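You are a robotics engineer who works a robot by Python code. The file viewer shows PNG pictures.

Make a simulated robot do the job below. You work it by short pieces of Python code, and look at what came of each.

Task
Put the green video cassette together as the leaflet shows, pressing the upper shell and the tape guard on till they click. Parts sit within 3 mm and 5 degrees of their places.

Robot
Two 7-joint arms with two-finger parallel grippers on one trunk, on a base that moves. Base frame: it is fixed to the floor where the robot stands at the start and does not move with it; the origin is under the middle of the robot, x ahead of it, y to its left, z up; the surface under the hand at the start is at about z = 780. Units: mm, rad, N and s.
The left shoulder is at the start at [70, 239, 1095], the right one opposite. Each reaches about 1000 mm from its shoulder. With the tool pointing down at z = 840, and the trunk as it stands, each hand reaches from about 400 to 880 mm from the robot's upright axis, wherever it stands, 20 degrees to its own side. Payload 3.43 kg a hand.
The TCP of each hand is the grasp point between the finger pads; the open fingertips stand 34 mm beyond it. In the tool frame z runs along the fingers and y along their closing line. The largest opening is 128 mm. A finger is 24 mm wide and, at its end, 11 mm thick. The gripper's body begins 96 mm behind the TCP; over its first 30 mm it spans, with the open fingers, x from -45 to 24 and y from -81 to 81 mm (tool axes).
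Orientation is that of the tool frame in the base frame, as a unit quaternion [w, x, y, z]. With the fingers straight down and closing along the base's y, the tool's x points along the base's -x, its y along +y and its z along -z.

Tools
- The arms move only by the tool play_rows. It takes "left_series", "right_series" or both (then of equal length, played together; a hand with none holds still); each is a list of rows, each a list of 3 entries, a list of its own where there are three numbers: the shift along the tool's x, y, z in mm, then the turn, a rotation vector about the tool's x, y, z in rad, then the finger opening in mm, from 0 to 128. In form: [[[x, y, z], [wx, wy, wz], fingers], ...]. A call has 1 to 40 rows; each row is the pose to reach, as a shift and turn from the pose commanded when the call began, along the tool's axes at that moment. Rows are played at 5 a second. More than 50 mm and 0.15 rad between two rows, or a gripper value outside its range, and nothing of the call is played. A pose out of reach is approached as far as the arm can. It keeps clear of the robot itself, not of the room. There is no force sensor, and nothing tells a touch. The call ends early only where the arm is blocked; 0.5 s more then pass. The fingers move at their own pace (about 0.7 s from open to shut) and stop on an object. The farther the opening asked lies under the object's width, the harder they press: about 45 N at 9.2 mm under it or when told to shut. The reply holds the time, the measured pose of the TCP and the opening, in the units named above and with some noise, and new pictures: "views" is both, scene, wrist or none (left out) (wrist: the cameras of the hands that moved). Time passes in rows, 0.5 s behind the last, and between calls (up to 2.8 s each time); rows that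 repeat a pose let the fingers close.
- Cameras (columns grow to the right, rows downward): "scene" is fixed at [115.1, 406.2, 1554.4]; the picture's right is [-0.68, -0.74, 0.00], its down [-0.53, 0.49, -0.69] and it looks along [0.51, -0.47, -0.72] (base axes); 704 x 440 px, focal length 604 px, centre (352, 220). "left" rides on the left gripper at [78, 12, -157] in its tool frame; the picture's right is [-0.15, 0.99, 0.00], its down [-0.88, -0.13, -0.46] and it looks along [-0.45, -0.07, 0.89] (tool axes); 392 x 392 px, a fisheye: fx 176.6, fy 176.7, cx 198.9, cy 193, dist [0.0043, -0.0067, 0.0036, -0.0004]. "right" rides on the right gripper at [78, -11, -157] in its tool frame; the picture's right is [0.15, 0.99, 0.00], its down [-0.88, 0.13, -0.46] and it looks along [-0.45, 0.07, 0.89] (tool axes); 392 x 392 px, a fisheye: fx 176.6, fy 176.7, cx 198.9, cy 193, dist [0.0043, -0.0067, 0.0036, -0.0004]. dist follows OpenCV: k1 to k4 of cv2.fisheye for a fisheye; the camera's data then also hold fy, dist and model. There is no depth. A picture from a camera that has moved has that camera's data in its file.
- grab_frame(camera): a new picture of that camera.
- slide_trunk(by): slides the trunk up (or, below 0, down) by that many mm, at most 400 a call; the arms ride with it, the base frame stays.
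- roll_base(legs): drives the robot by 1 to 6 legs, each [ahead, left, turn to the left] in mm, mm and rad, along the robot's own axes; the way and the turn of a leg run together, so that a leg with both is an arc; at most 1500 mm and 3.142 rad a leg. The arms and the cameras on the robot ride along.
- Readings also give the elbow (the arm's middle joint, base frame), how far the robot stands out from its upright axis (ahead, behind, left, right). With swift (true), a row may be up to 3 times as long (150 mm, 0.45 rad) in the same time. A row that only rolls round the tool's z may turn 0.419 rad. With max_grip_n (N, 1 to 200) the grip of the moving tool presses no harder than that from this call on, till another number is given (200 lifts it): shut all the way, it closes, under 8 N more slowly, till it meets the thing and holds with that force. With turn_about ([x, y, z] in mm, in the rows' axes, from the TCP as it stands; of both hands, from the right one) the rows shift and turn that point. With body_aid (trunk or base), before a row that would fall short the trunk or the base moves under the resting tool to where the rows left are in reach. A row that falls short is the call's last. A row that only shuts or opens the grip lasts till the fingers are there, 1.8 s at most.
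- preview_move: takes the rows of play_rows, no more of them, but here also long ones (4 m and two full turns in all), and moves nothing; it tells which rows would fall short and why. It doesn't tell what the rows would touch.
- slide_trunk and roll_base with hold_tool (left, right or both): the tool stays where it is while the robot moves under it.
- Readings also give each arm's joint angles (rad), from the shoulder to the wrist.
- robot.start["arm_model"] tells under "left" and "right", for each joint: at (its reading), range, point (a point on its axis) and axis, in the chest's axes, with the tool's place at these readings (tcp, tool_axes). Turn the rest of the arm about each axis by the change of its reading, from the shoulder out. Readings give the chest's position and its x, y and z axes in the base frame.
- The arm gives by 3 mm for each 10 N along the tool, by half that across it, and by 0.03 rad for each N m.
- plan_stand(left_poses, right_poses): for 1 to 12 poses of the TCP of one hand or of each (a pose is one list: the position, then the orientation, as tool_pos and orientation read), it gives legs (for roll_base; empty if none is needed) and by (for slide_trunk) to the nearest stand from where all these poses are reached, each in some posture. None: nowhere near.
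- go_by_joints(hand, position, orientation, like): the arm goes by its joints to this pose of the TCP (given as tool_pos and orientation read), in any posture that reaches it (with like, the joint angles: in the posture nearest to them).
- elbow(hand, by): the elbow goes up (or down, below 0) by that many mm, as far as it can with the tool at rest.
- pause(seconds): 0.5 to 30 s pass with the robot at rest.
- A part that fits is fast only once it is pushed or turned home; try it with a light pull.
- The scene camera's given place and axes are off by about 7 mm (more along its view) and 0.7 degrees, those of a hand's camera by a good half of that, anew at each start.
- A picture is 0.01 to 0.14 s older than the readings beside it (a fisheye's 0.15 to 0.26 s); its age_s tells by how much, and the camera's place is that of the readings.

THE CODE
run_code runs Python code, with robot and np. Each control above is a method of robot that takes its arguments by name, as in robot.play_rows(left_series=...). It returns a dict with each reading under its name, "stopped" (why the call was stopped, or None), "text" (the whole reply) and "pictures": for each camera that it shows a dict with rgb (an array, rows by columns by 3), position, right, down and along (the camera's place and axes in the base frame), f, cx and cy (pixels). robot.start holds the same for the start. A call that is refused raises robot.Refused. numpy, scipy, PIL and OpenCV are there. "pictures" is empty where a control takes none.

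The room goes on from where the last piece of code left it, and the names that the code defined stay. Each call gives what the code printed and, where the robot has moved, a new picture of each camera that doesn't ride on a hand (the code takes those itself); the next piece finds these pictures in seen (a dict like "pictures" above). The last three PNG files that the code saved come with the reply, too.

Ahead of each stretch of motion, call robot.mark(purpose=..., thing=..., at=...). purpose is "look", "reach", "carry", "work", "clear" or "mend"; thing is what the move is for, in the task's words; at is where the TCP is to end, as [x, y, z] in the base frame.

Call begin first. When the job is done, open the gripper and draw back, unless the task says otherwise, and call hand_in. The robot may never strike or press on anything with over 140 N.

Request:
begin()

```text
The code runs in /workdir/runs/start0.
time_s: 0.0
left_tool_pos: [554.0, 320.7, 1070.8]
left_orientation: [-0.001, -0.001, 1.0, 0.0]
left_finger_gap: 128.2
left_joint angles: [1.754, 0.892, -1.227, 1.799, -1.33, 2.011, -2.159]
left_elbow: [353.6, 554.1, 1161.4]
right_tool_pos: [491.3, -179.1, 1071.3]
right_orientation: [-0.001, 0.0, 1.0, 0.0]
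right_finger_gap: 128.1
right_joint angles: [1.702, 0.646, -1.101, 2.011, -1.22, 2.009, -1.674]
right_elbow: [426.2, -473.7, 1155.4]
trunk travel left (down, up): [-575.0, 365.0]
robot x, y, heading: [-0.6, 4.2, -0.001]
stands out: [611.0, 299.0, 636.0, 555.0]
chest position: [4.8, 1.1, 1093.8]
chest axes: [[1.0, 0.0, -0.004], [0.0, 1.0, -0.0005], [0.004, 0.0005, 1.0]]
at 0 s; pictures: scene
```

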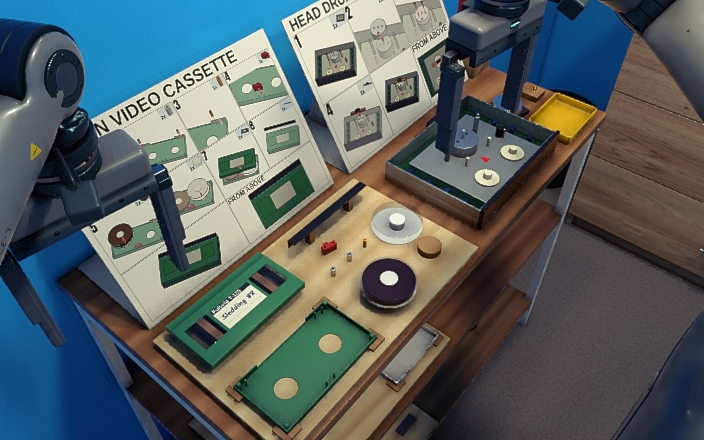

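```python
from PIL import Image
import cv2, json
print(robot.start.keys())
print(robot.start['text'])
print(robot.start['arm_model'])
P={}
for c in ['scene','left','right']:
    r=robot.grab_frame(camera=c)
    p=r['pictures'][c]; P[c]=p
    print(c,{k:v for k,v in p.items() if k!='rgb'})
def save(a,name,s=1,box=None):
    im=Image.fromarray(a)
    if box: im=im.crop(box)
    im=im.resize((int(im.width*s),int(im.height*s)),Image.LANCZOS); im.save(name)
save(P['scene']['rgb'],'s.png',2.5)
save(P['left']['rgb'],'l.png',3)
save(P['right']['rgb'],'r.png',3)
```

```text
dict_keys(['stopped', 'text', 'time_s', 'left_tool_pos', 'left_orientation', 'left_finger_gap', 'left_joint angles', 'left_elbow', 'right_tool_pos', 'right_orientation', 'right_finger_gap', 'right_joint angles', 'right_elbow', 'trunk travel left (down, up)', 'robot x, y, heading', 'stands out', 'chest position', 'chest axes', 'pictures', 'arm_model'])
time_s: 0.0
left_tool_pos: [554.0, 320.7, 1070.8]
left_orientation: [-0.001, -0.001, 1.0, 0.0]
left_finger_gap: 128.2
left_joint angles: [1.754, 0.892, -1.227, 1.799, -1.33, 2.011, -2.159]
left_elbow: [353.6, 554.1, 1161.4]
right_tool_pos: [491.3, -179.1, 1071.3]
right_orientation: [-0.001, 0.0, 1.0, 0.0]
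right_finger_gap: 128.1
right_joint angles: [1.702, 0.646, -1.101, 2.011, -1.22, 2.009, -1.674]
right_elbow: [426.2, -473.7, 1155.4]
trunk travel left (down, up): [-575.0, 365.0]
robot x, y, heading: [-0.6, 4.2, -0.001]
stands out: [611.0, 299.0, 636.0, 555.0]
chest position: [4.8, 1.1, 1093.8]
chest axes: [[1.0, 0.0, -0.004], [0.0, 1.0, -0.0005], [0.004, 0.0005, 1.0]]
{'left': {'at': [1.7544, 0.89099, -1.22662, 1.79926, -1.33064, 2.01079, -2.15897], 'range': [[-1.15192, 2.96706], [-0.40143, 2.56563], [-2.56563, 2.56563], [0.03491, 2.51327], [-2.86234, 2.86234], [-2.00713, 2.00713], [-3.00197, 3.00197]], 'point': [[65.6, 162.8, 0.7], [65.6, 238.9, 0.7], [144.9, 338.9, 15.9], [351.5, 552.7, 66.4], [429.8, 492.0, 119.8], [544.1, 319.7, 218.0], [544.5, 319.8, 163.0]], 'axis': [[0.0, -1.0, -0.0005], [-0.1866, -0.0005, 0.9824], [-0.6175, -0.7777, -0.1177], [0.4335, -0.2117, -0.8759], [-0.4994, 0.7527, -0.429], [0.8317, 0.5552, 0.0059], [-0.0068, -0.0004, 1.0]], 'slides': [False, False, False, False, False, False, False], 'tcp': [545.7, 319.8, -18.0], 'tool_axes': [[-1.0, -0.0005, -0.0068], [-0.0005, 1.0, 0.0004], [0.0068, 0.0004, -1.0]]}, 'right': {'at': [1.70152, 0.64612, -1.102, 2.00975, -1.21981, 2.00922, -1.67429], 'range': [[-1.15192, 2.96706], [-0.40143, 2.56563], [-2.56563, 2.56563], [0.03491, 2.51327], [-2.86234, 2.86234], [-2.00713, 2.00713], [-3.00197, 3.00197]], 'point': [[65.6, -163.8, 0.5], [65.6, -240.0, 0.5], [167.3, -317.4, 14.3], [419.9, -474.7, 63.3], [459.6, -385.6, 119.5], [480.3, -179.5, 216.9], [480.7, -179.5, 161.9]], 'axis': [[0.0, -1.0, -0.0005], [0.1343, 0.0005, -0.9909], [0.7912, -0.6022, 0.1069], [-0.3894, -0.3611, 0.8473], [0.0906, 0.9004, 0.4254], [-0.9946, 0.1035, -0.0071], [0.0072, 0.0003, -1.0]], 'slides': [False, False, False, False, False, False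, False], 'tcp': [482.0, -179.5, -19.1], 'tool_axes': [[-1.0, 0.0002, -0.0072], [0.0002, 1.0, 0.0003], [0.0072, 0.0003, -1.0]]}}
scene {'position': array([ 115.1,  406.2, 1554.4]), 'right': array([-0.6778, -0.7352,  0.    ]), 'down': array([-0.5309,  0.4895, -0.6918]), 'along': array([ 0.5086, -0.4689, -0.7221]), 'f': 604.4, 'cx': 352.0, 'cy': 220.0, 'age_s': 0.047}
left {'position': array([ 476.9,  331.7, 1227.5]), 'right': array([ 0.1452,  0.9894, -0.0017]), 'down': array([ 0.8807, -0.1285,  0.4559]), 'along': array([ 0.4509, -0.0677, -0.8901]), 'f': 176.6, 'cx': 198.9, 'cy': 193.0, 'fy': 176.7, 'dist': array([ 0.0043, -0.0067,  0.0036, -0.0004]), 'model': 'fisheye', 'age_s': 0.213}
right {'position': array([ 412.5, -189.8, 1230.5]), 'right': array([-1.479e-01,  9.891e-01,  5.000e-04]), 'down': array([0.8802, 0.1313, 0.456 ]), 'along': array([ 0.451 ,  0.0679, -0.89  ]), 'f': 176.6, 'cx': 198.9, 'cy': 193.0, 'fy': 176.7, 'dist': array([ 0.0043, -0.0067,  0.0036, -0.0004]), 'model': 'fisheye', 'age_s': 0.194}
at 0 s; pictures: s.png, l.png, r.png
```

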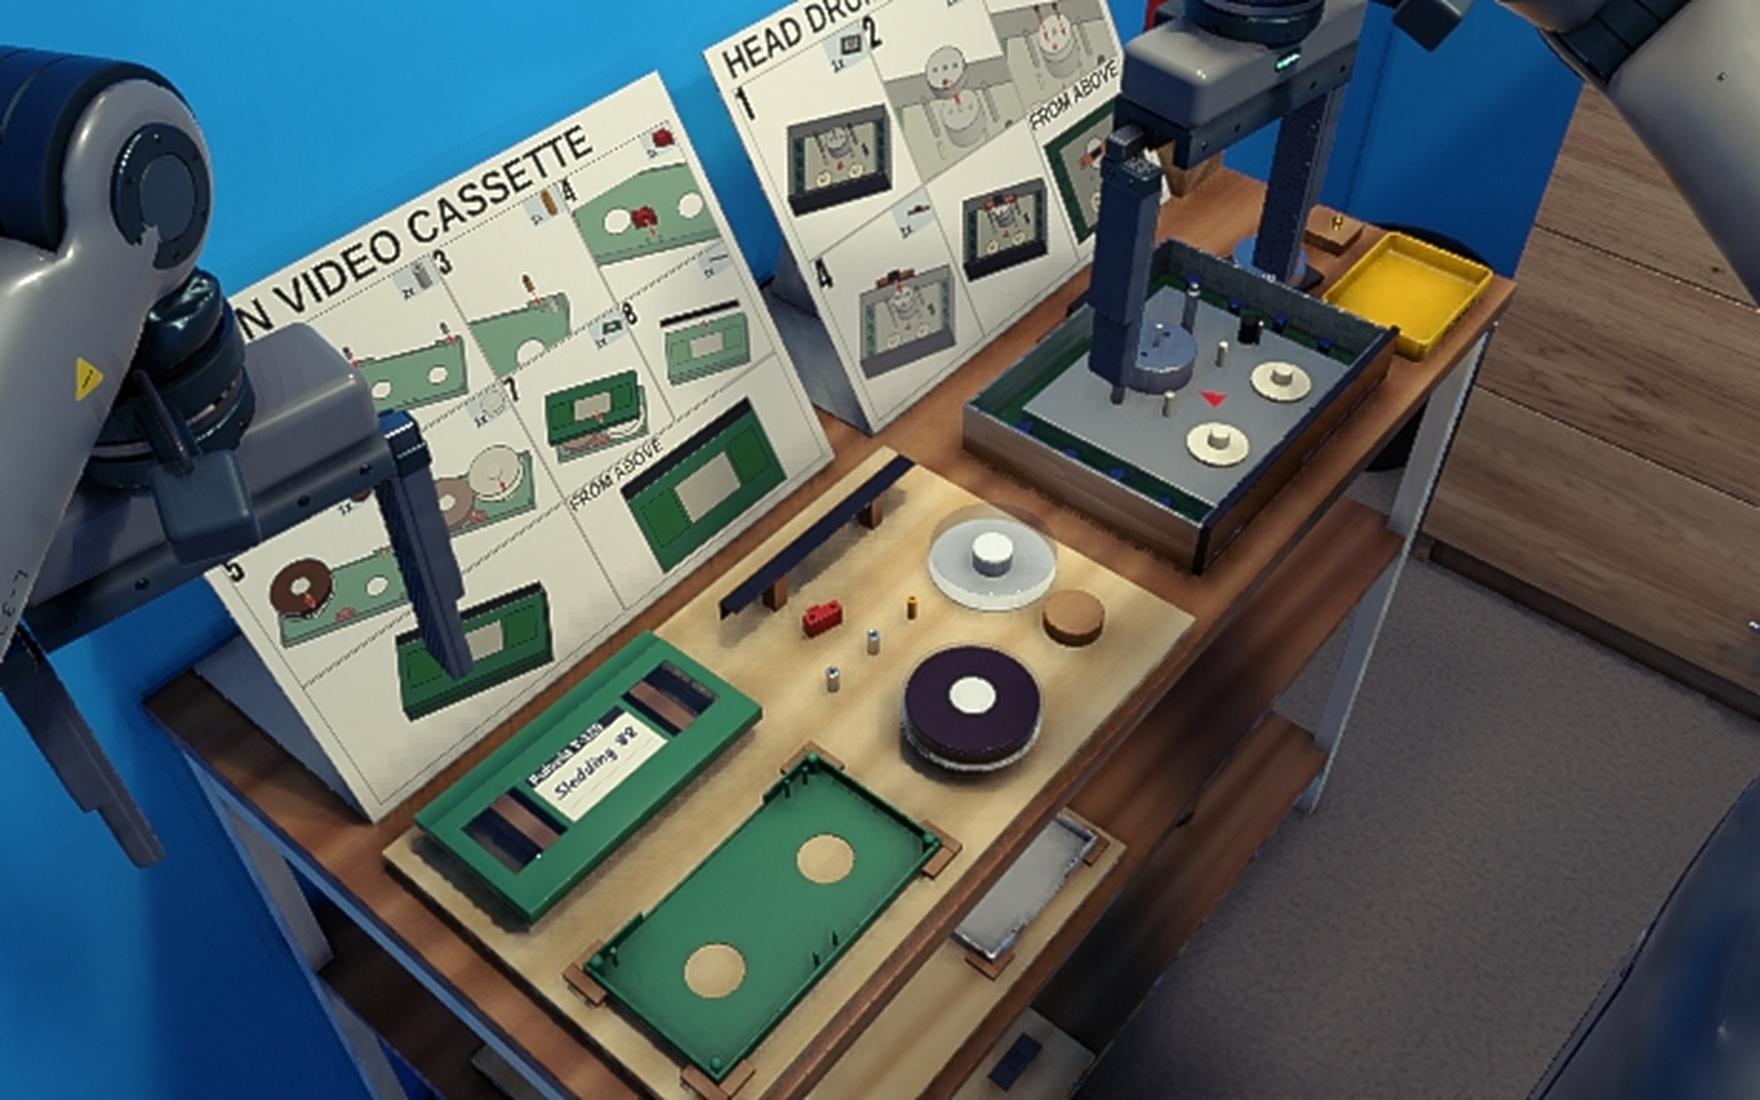

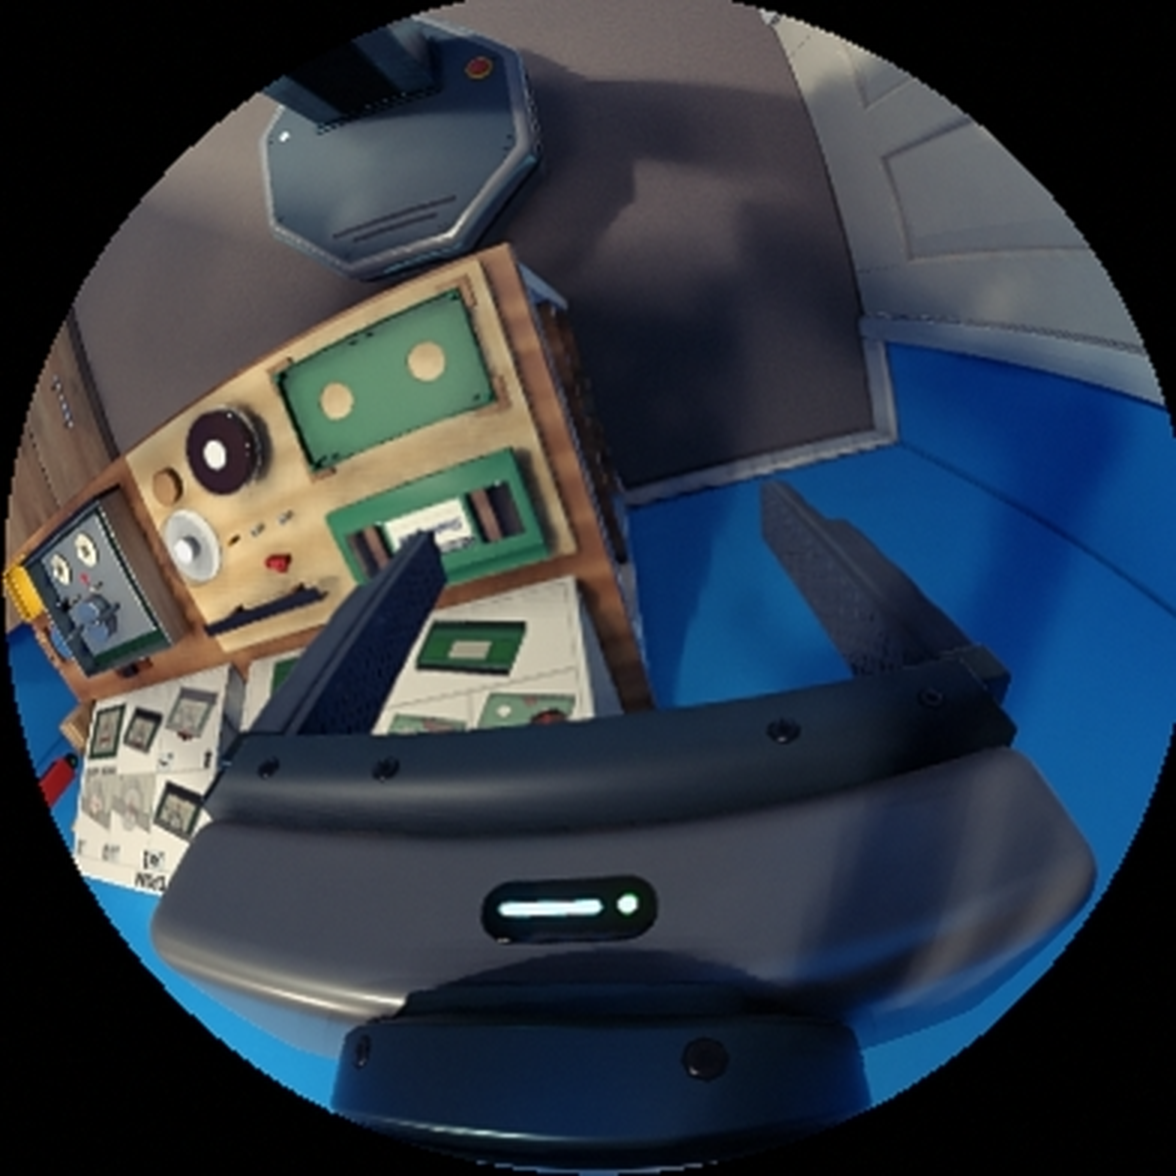

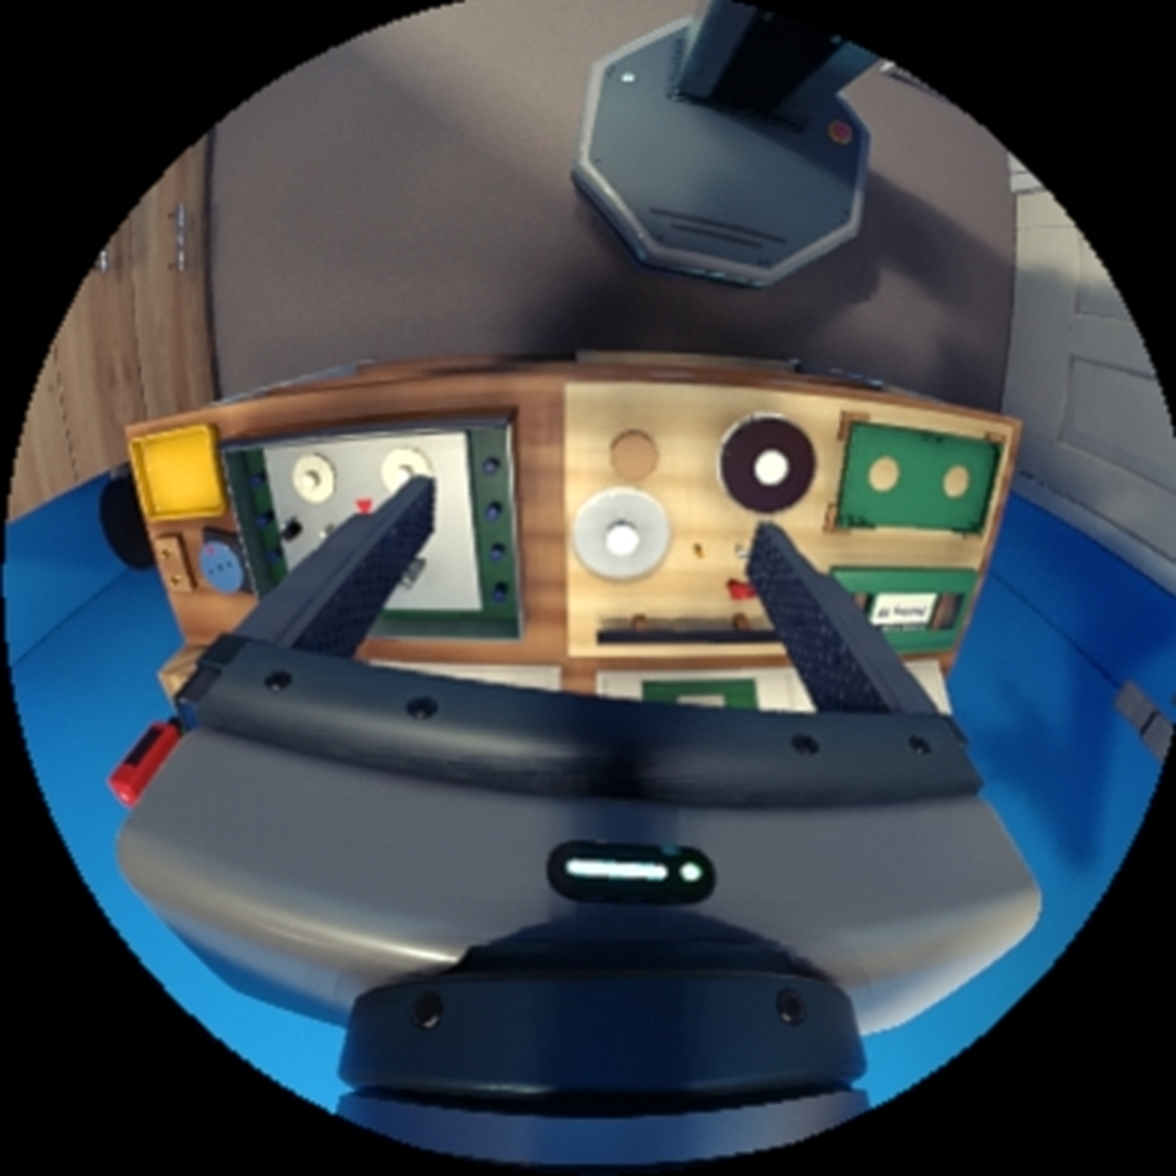

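```python
def avg(c,n=8):
    A=[];ps=[]
    for i in range(n):
        p=robot.grab_frame(camera=c)['pictures'][c]; A.append(p['rgb'].astype(float)); ps.append(p)
    q=dict(p); q['rgb']=np.clip(np.mean(A,0)+.5,0,255).astype(np.uint8)
    for k in ['position','right','down','along']:
        q[k]=np.mean([x[k] for x in ps],0)
    return q
S0=avg('scene',12)
save(S0['rgb'],'a.png',6,(70,20,340,330))
save(S0['rgb'],'b.png',6,(150,170,490,440))
```

```text
at 0 s; pictures: a.png
```

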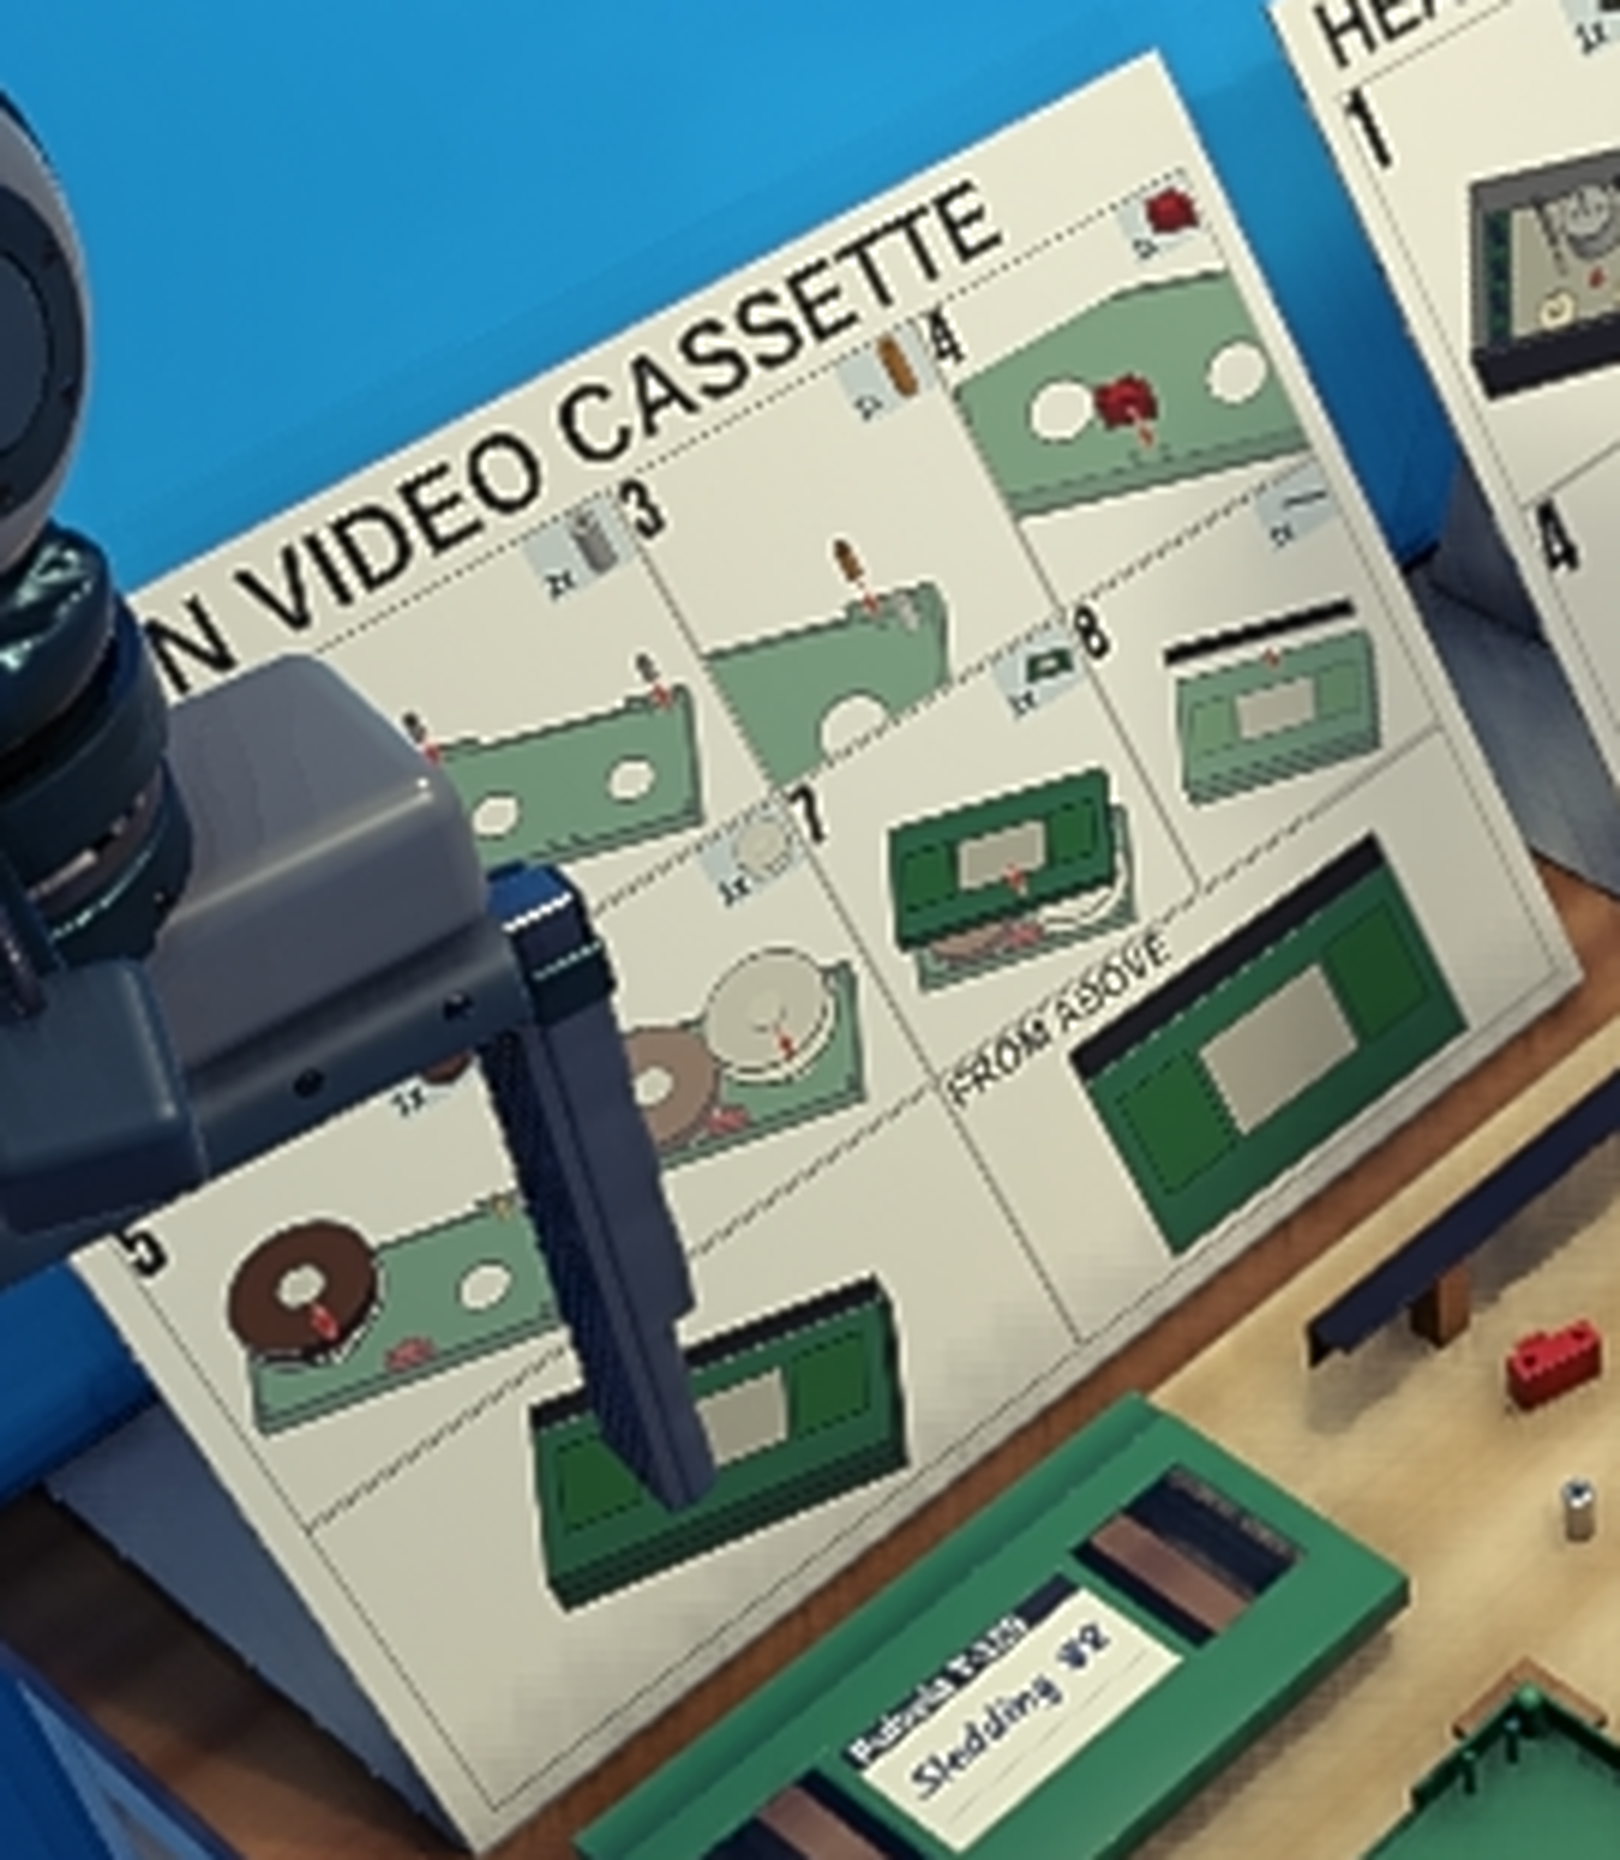

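View /workdir/runs/start0/b.png

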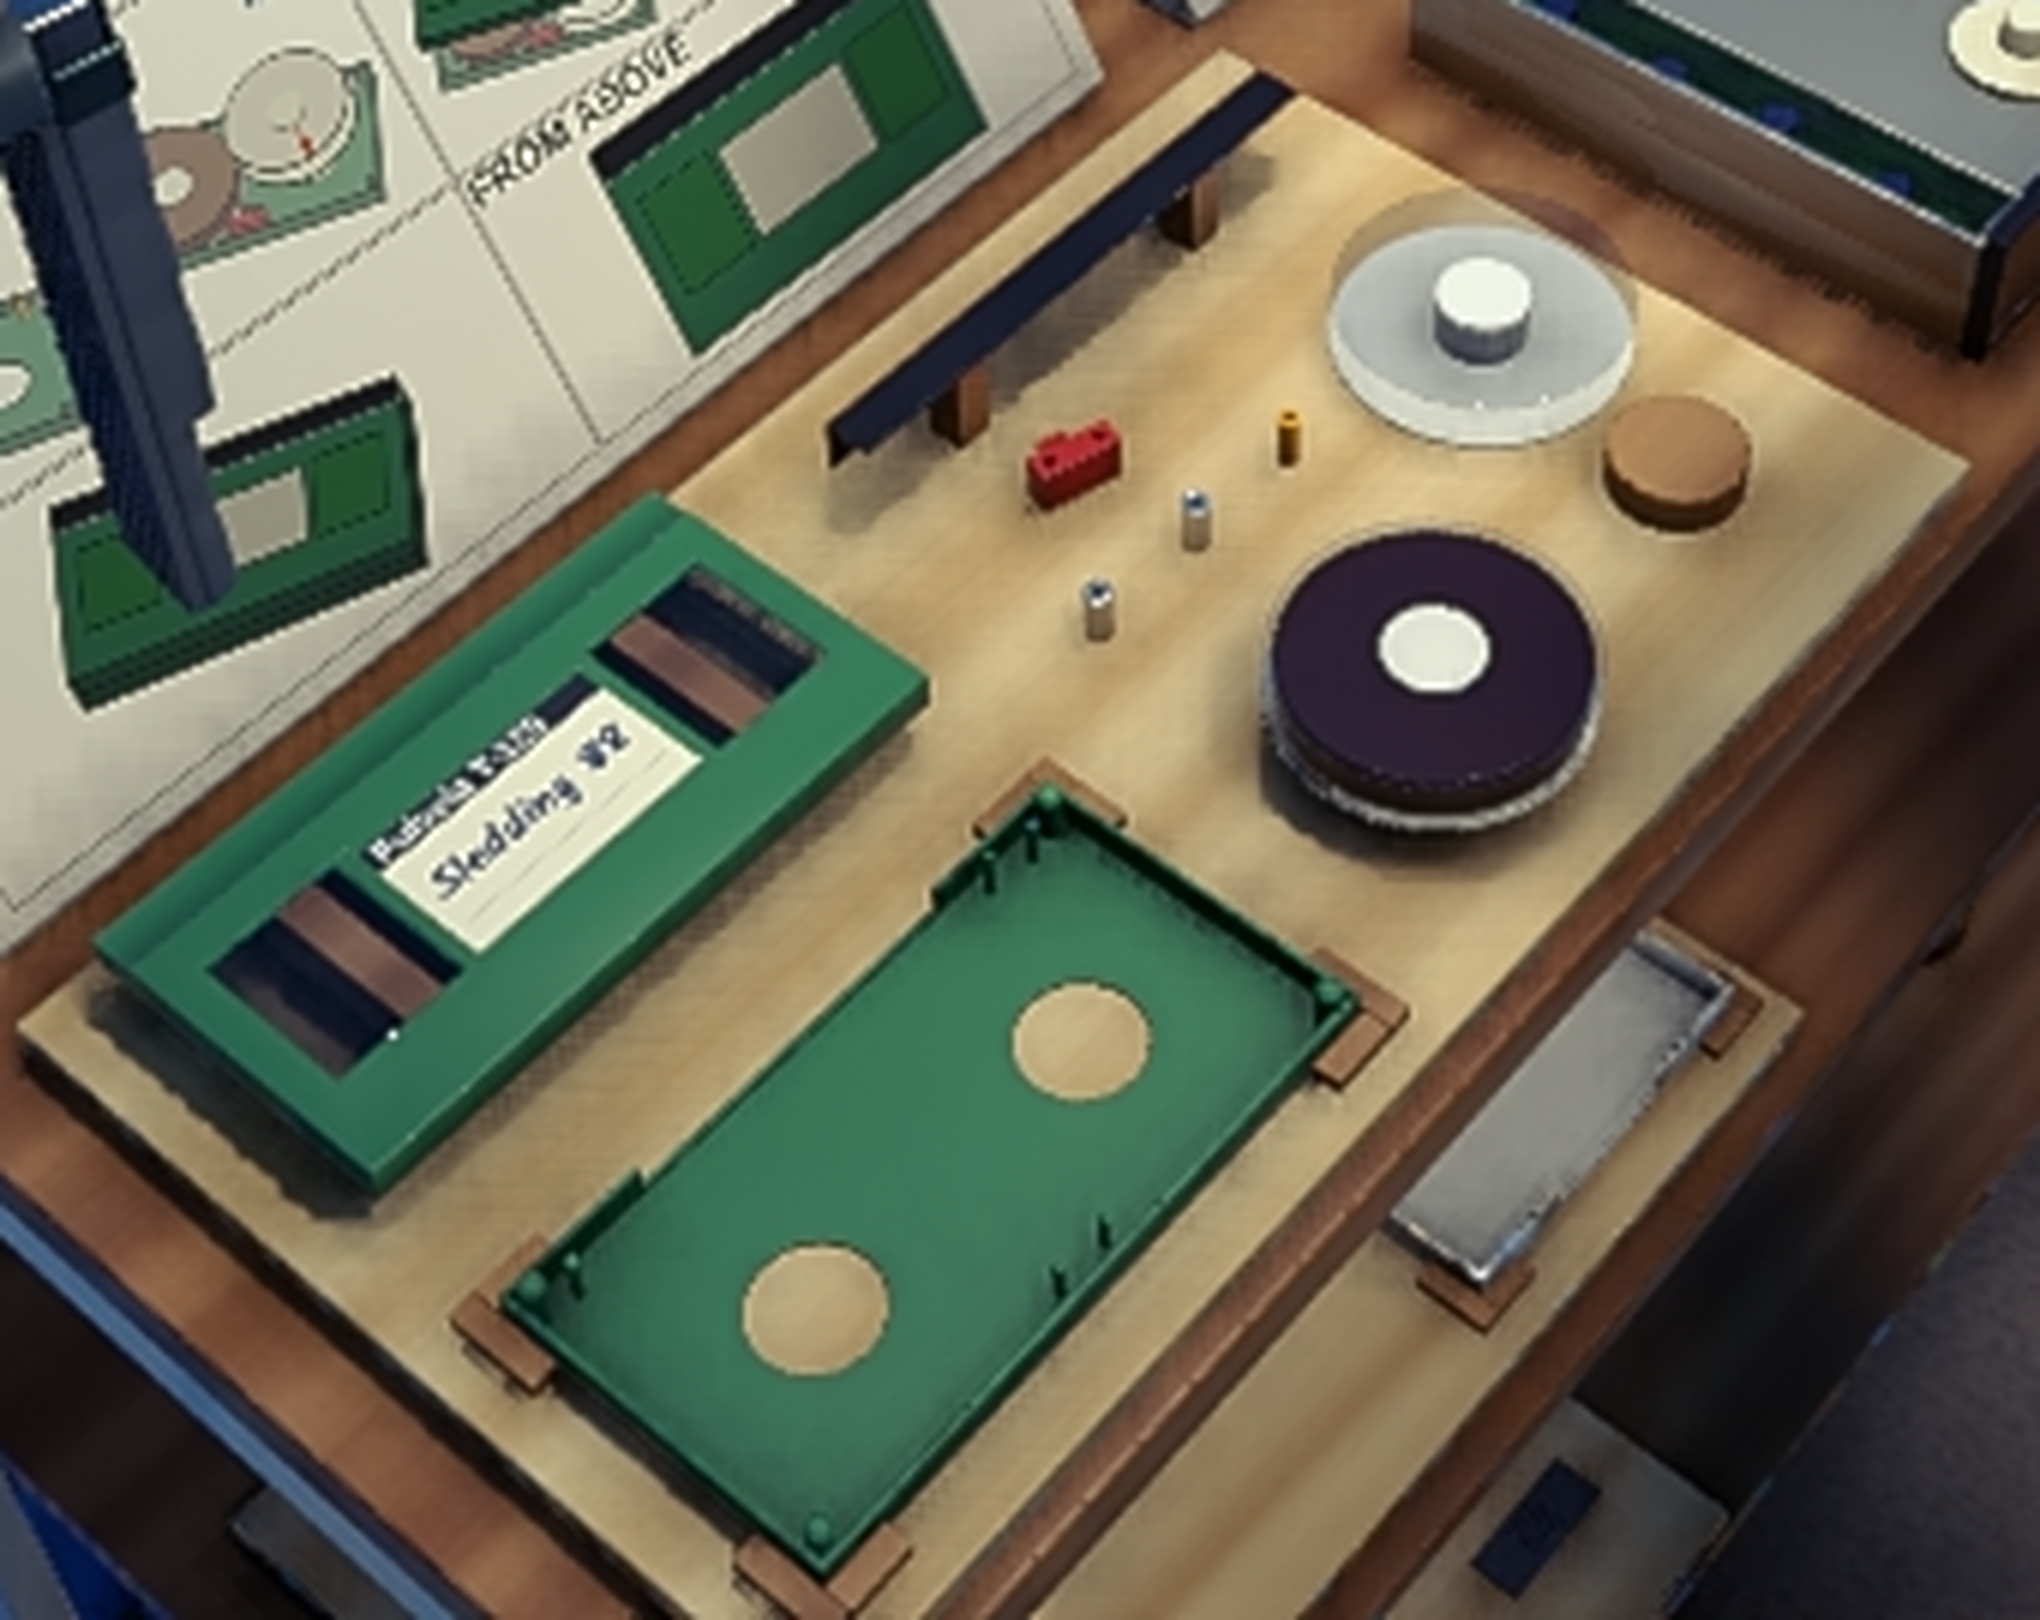

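```python
from scipy.spatial.transform import Rotation as Rot
from scipy.optimize import least_squares
def camR(p):
    R=np.array([p['right'],p['down'],p['along']],float)
    u,s,vt=np.linalg.svd(R); return u@vt
def proj(p,X):
    X=np.asarray(X,float); c=(X-p['position'])@camR(p).T
    if p.get('model')=='fisheye':
        r=np.hypot(c[...,0],c[...,1]); th=np.arctan2(r,c[...,2]); k=p['dist']
        td=th*(1+k[0]*th**2+k[1]*th**4+k[2]*th**6+k[3]*th**8)
        s=td/np.maximum(r,1e-9)
        return np.stack([p['f']*c[...,0]*s+p['cx'],p['fy']*c[...,1]*s+p['cy']],-1)
    return np.stack([p['f']*c[...,0]/c[...,2]+p['cx'],p['f']*c[...,1]/c[...,2]+p['cy']],-1)
def ray(p,uv):
    u,v=uv
    if p.get('model')=='fisheye':
        a=(u-p['cx'])/p['f']; b=(v-p['cy'])/p['fy']; td=np.hypot(a,b); th=td; k=p['dist']
        for i in range(10): th=td/(1+k[0]*th**2+k[1]*th**4+k[2]*th**6+k[3]*th**8)
        d=np.array([a/td*np.sin(th),b/td*np.sin(th),np.cos(th)])
    else:
        d=np.array([(u-p['cx'])/p['f'],(v-p['cy'])/p['f'],1]); d/=np.linalg.norm(d)
    return camR(p).T@d
def onz(p,uv,z):
    d=ray(p,uv); return p['position']+d*(z-p['position'][2])/d[2]
def tri(obs):
    A=np.zeros((3,3));b=np.zeros(3)
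    for p,uv in obs:
        d=ray(p,uv); M=np.eye(3)-np.outer(d,d); A+=M; b+=M@p['position']
    X=np.linalg.solve(A,b); return X,[np.round(proj(p,X)-uv,1) for p,uv in obs]
def ortho(p,z,x0,x1,y0,y1,s=3,name=None,grid=20):
    # up = +x, left = +y
    xs=x1-(np.arange(int((x1-x0)*s))+.5)/s; ys=y1-(np.arange(int((y1-y0)*s))+.5)/s
    X,Y=np.meshgrid(xs,ys,indexing='ij'); uv=proj(p,np.stack([X,Y,np.full_like(X,z)],-1)).astype(np.float32)
    im=cv2.remap(p['rgb'],uv[...,0],uv[...,1],cv2.INTER_CUBIC)
    if grid:
        im=im.copy()
        for x in np.arange(np.ceil(x0/grid)*grid,x1,grid):
            r=int((x1-x)*s); cv2.putText(im,'%d'%x,(2,r),0,.45,(255,255,0),1)
            for y in np.arange(np.ceil(y0/grid)*grid,y1,grid):
                cv2.drawMarker(im,(int((y1-y)*s),r),(255,255,0),cv2.MARKER_CROSS,5,1)
        for y in np.arange(np.ceil(y0/grid)*grid,y1,grid):
            cv2.putText(im,'%d'%y,(int((y1-y)*s)-10,12),0,.45,(255,255,0),1)
    if name: Image.fromarray(im).save(name)
    return im
L0=avg('left',10); R0=avg('right',10)
ortho(S0,790,360,720,-260,300,3,'a.png');ortho(L0,790,360,720,-260,300,3,'b.png');ortho(R0,790,360,720,-260,300,3,'c.png');
```

```text
at 0 s; pictures: a.png, b.png, c.png
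```

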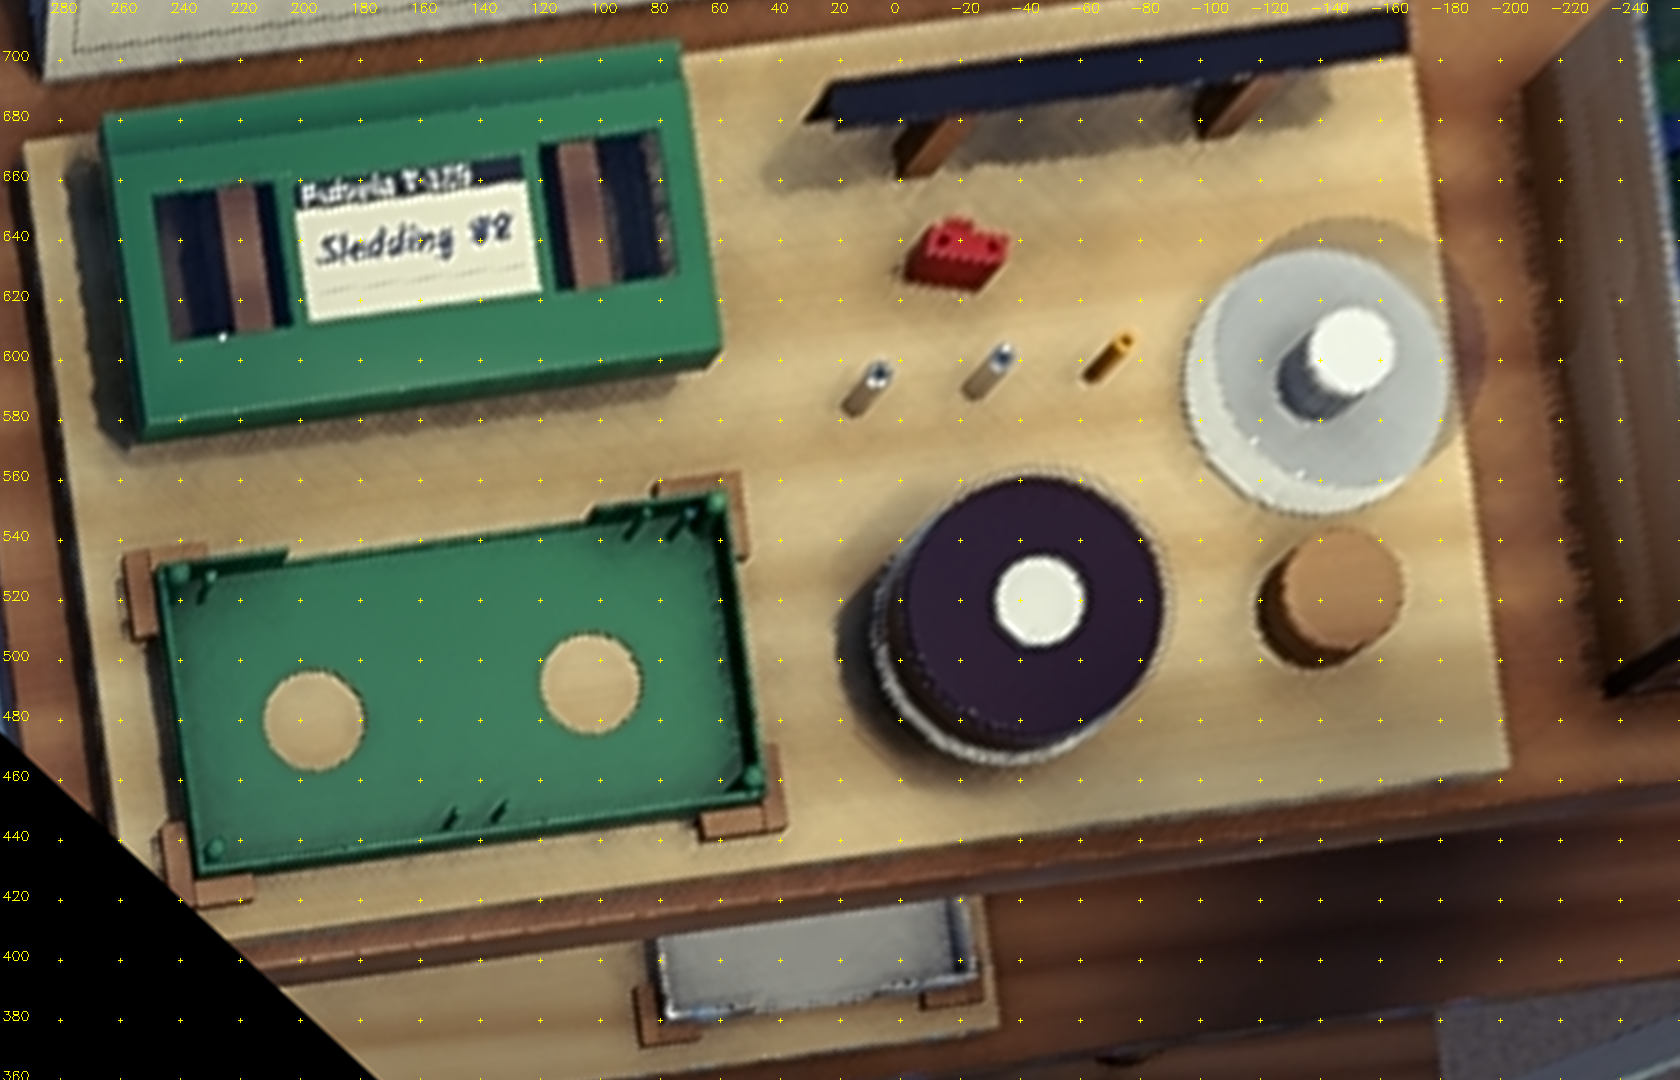

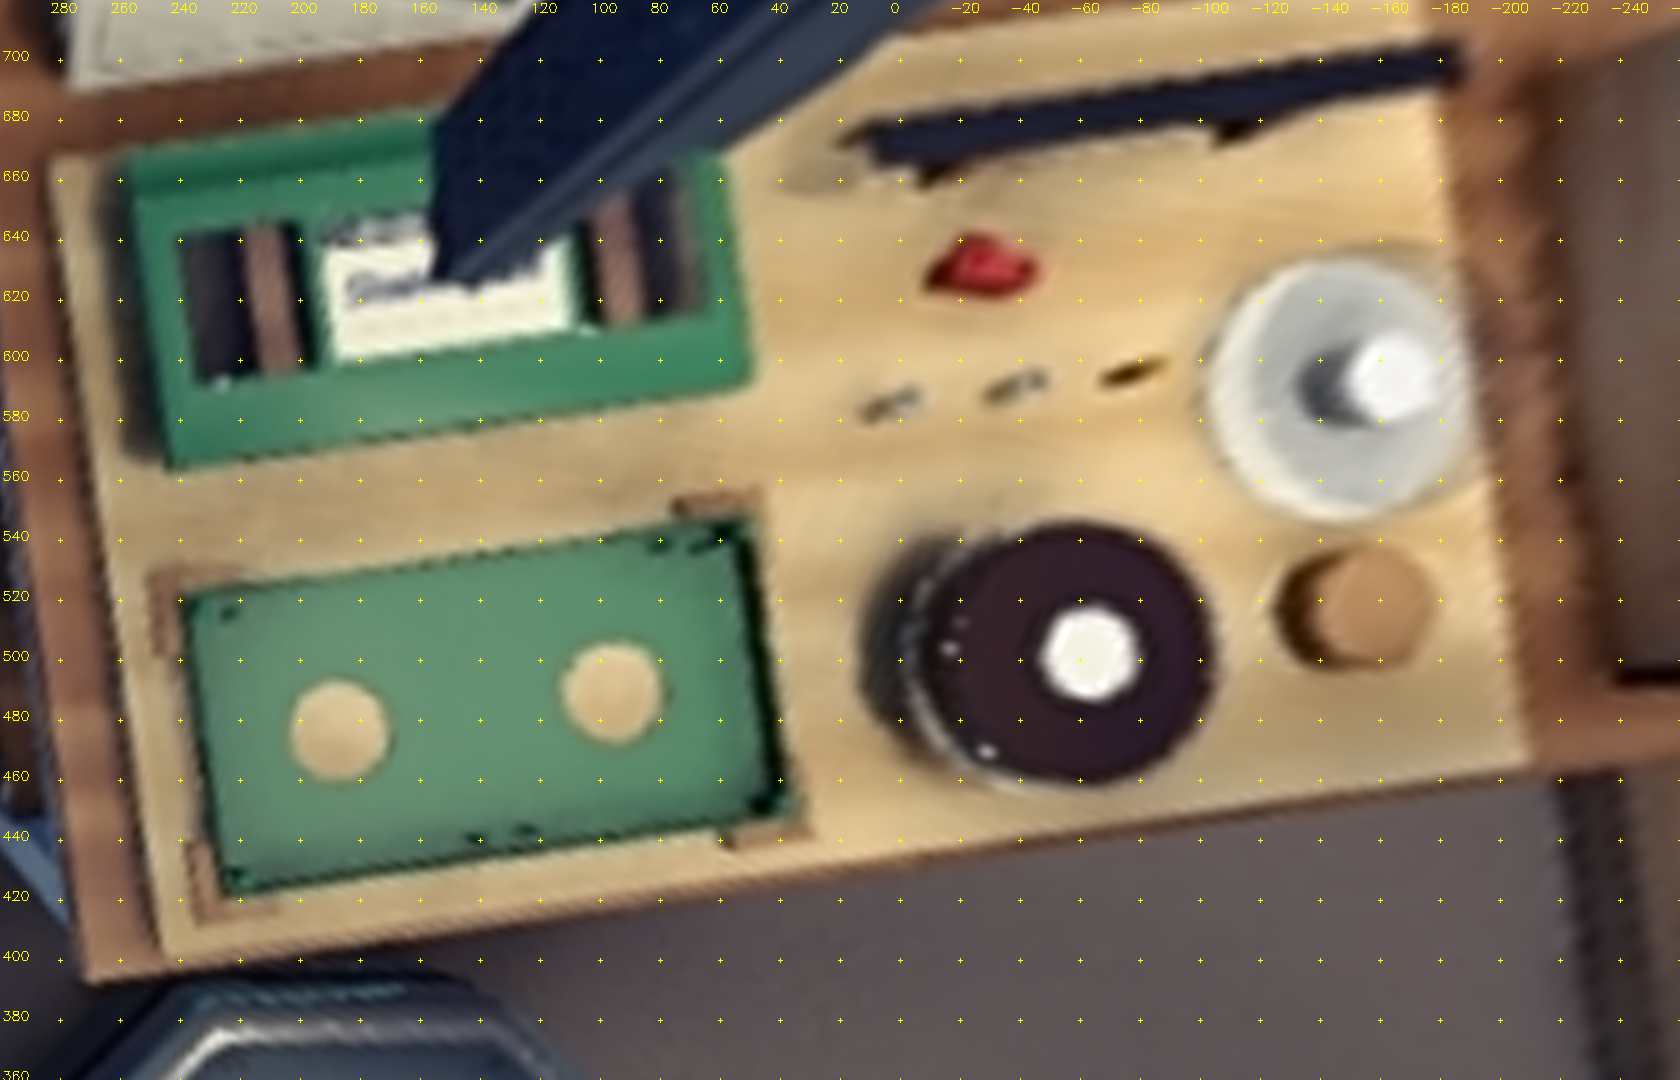

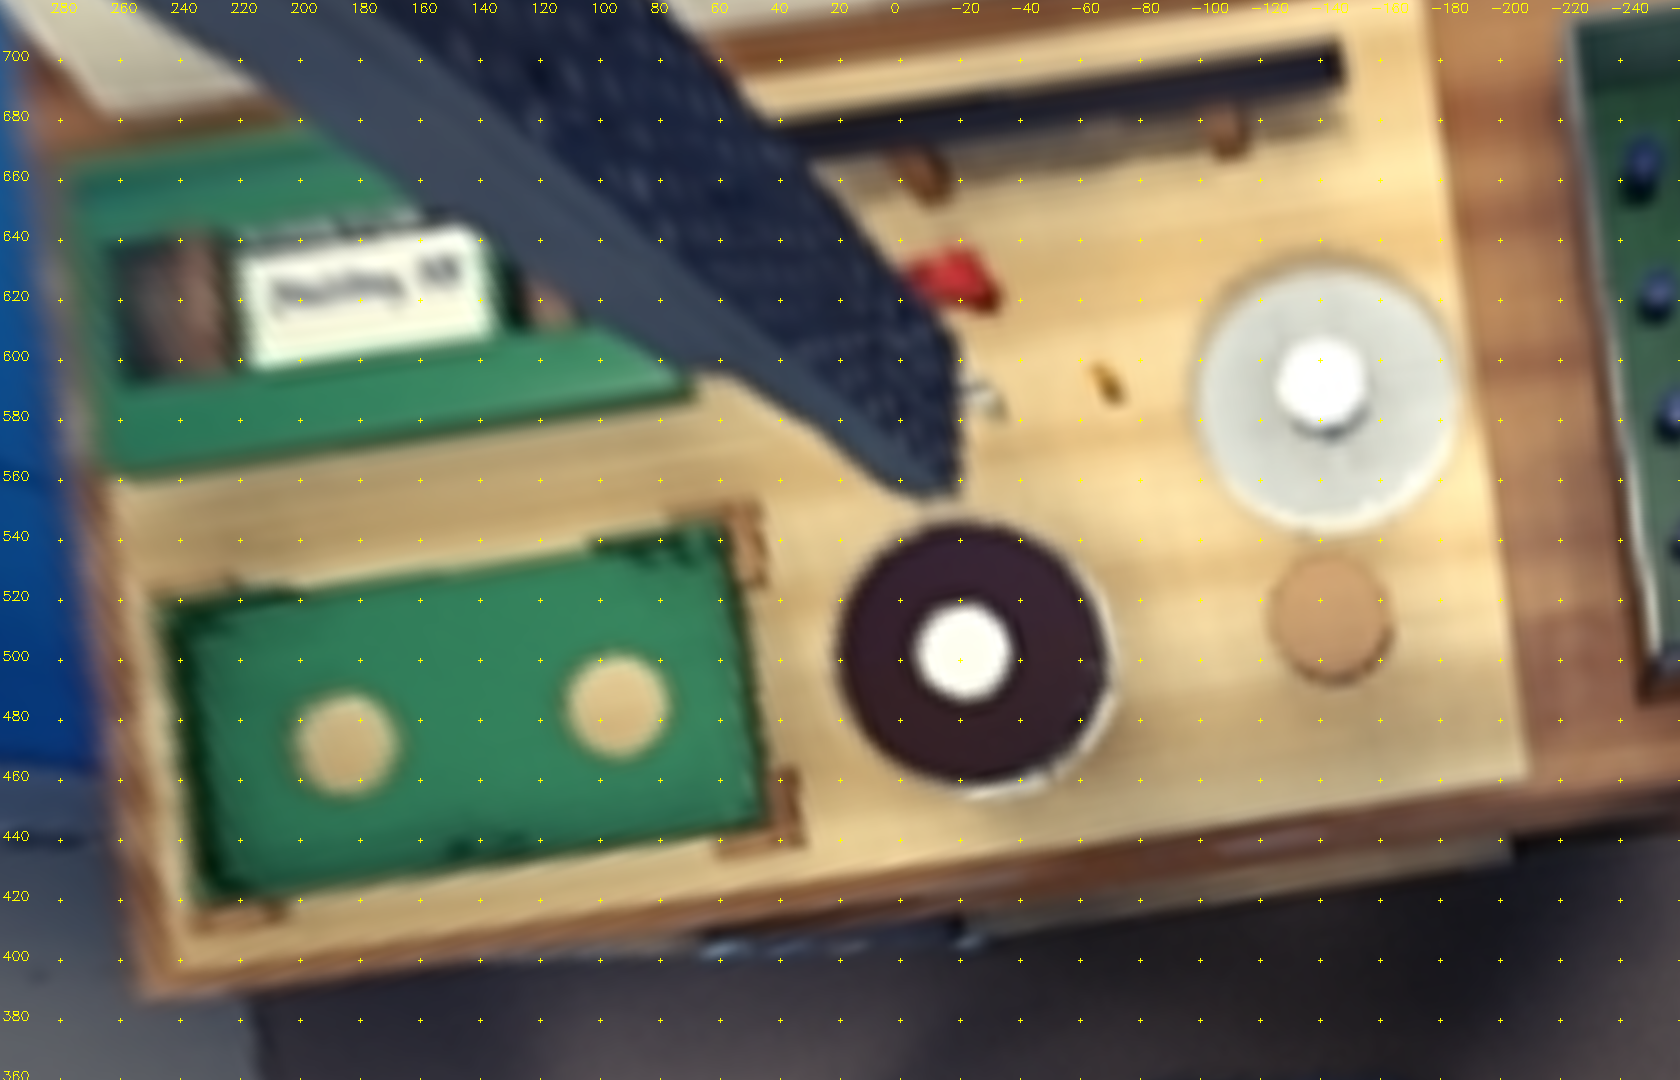

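```python
r=robot.grab_frame(camera='right'); print(r.keys()); print(r['text'])
A=[]
for i in range(12):
    r=robot.grab_frame(camera='right'); p=r['pictures']['right']
    print(p['position'],p['along'],p['right'], r.get('right_tool_pos'), r.get('right_orientation'), r.get('time_s'))
import time
```

```text
dict_keys(['stopped', 'text', 'taken', 'pictures'])
taken
[ 412.5 -189.8 1230.5] [ 0.451   0.0679 -0.89  ] [-1.479e-01  9.891e-01  5.000e-04] None None None
[ 412.5 -189.8 1230.5] [ 0.451   0.0679 -0.89  ] [-1.479e-01  9.891e-01  5.000e-04] None None None
[ 412.5 -189.8 1230.5] [ 0.451   0.0679 -0.89  ] [-1.479e-01  9.891e-01  5.000e-04] None None None
[ 412.5 -189.8 1230.5] [ 0.451   0.0679 -0.89  ] [-1.479e-01  9.891e-01  5.000e-04] None None None
[ 412.5 -189.8 1230.5] [ 0.451   0.0679 -0.89  ] [-1.479e-01  9.891e-01  5.000e-04] None None None
[ 412.5 -189.8 1230.5] [ 0.451   0.0679 -0.89  ] [-1.479e-01  9.891e-01  5.000e-04] None None None
[ 412.5 -189.8 1230.5] [ 0.451   0.0679 -0.89  ] [-1.479e-01  9.891e-01  5.000e-04] None None None
[ 412.5 -189.8 1230.5] [ 0.451   0.0679 -0.89  ] [-1.479e-01  9.891e-01  5.000e-04] None None None
[ 412.5 -189.8 1230.5] [ 0.451   0.0679 -0.89  ] [-1.479e-01  9.891e-01  5.000e-04] None None None
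[ 412.5 -189.8 1230.5] [ 0.451   0.0679 -0.89  ] [-1.479e-01  9.891e-01  5.000e-04] None None None
[ 412.5 -189.8 1230.5] [ 0.451   0.0679 -0.89  ] [-1.479e-01  9.891e-01  5.000e-04] None None None
[ 412.5 -189.8 1230.5] [ 0.451   0.0679 -0.89  ] [-1.479e-01  9.891e-01  5.000e-04] None None None
at 0 s; pictures: none, as the robot has not moved
```

```python
def q2R(q): return Rot.from_quat([q[1],q[2],q[3],q[0]]).as_matrix()
def R2q(R):
    q=Rot.from_matrix(R).as_quat(); return [q[3],q[0],q[1],q[2]]
def zoom(p,box,s,pts=None,lines=None,name=None,gain=1.0,gamma=1.0,col=(255,255,0)):
    x0,y0,x1,y1=box
    a=p['rgb'].astype(np.float32)
    M=np.array([[s,0,-(x0-.5)*s-.5],[0,s,-(y0-.5)*s-.5]],np.float32)
    im=cv2.warpAffine(a,M,(int((x1-x0)*s),int((y1-y0)*s)),flags=cv2.INTER_CUBIC)
    im=np.clip(255*(np.clip(im*gain,0,255)/255)**gamma,0,255).astype(np.uint8).copy()
    f=lambda uv:(int(round(((uv[0]-x0+.5)*s-.5)*16)),int(round(((uv[1]-y0+.5)*s-.5)*16)))
    if pts is not None:
        for uv in pts: cv2.circle(im,f(uv),2*16,(255,0,255),-1,cv2.LINE_AA,4)
    if lines is not None:
        for L in lines:
            for a_,b_ in zip(L[:-1],L[1:]): cv2.line(im,f(a_),f(b_),col,1,cv2.LINE_AA,4)
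    st=5 if s>=12 else 10 if s>=5 else 20
    for u in range(int(np.ceil(x0/st)*st),int(x1),st):
        X=int((u-x0+.5)*s); cv2.line(im,(X,0),(X,6),(255,255,255),1); cv2.putText(im,str(u),(X-12,18),0,.4,(255,255,255),1)
    for v in range(int(np.ceil(y0/st)*st),int(y1),st):
        Y=int((v-y0+.5)*s); cv2.line(im,(0,Y),(6,Y),(255,255,255),1); cv2.putText(im,str(v),(8,Y+4),0,.4,(255,255,255),1)
    if name: Image.fromarray(im).save(name)
    return im
st=robot.start
T=np.array(st['right_tool_pos']); Rr=q2R(st['right_orientation'])
print((R0['position']-T)@Rr, camR(R0)@Rr)
Tl=np.array(st['left_tool_pos']); Rl=q2R(st['left_orientation'])
print((L0['position']-Tl)@Rl, camR(L0)@Rl)
Ls=[]
for sg in (1,-1):
    pts=np.array([[12,64,34],[-12,64,34],[-12,75,34],[12,75,34],[12,64,34],[12,64,-40]])*[1,sg,1]
    Ls.append(proj(R0,T+pts@Rr.T))
zoom(R0,(90,140,310,240),8,lines=Ls,name='a.png',gamma=.7);
```

```text
[  79.11824208  -10.7        -159.04208176] [[ 1.47851857e-01  9.89009492e-01 -2.28905633e-04]
 [-8.79301458e-01  1.31345111e-01 -4.57796252e-01]
 [-4.52734773e-01  6.78873032e-02  8.89057107e-01]]
[  77.39109102   11.15449109 -156.54550891] [[-0.14719693  0.98910622  0.00139889]
 [-0.8795325  -0.1302431  -0.45766726]
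 [-0.45249933 -0.06859758  0.88912245]]
at 0 s; pictures: a.png
```

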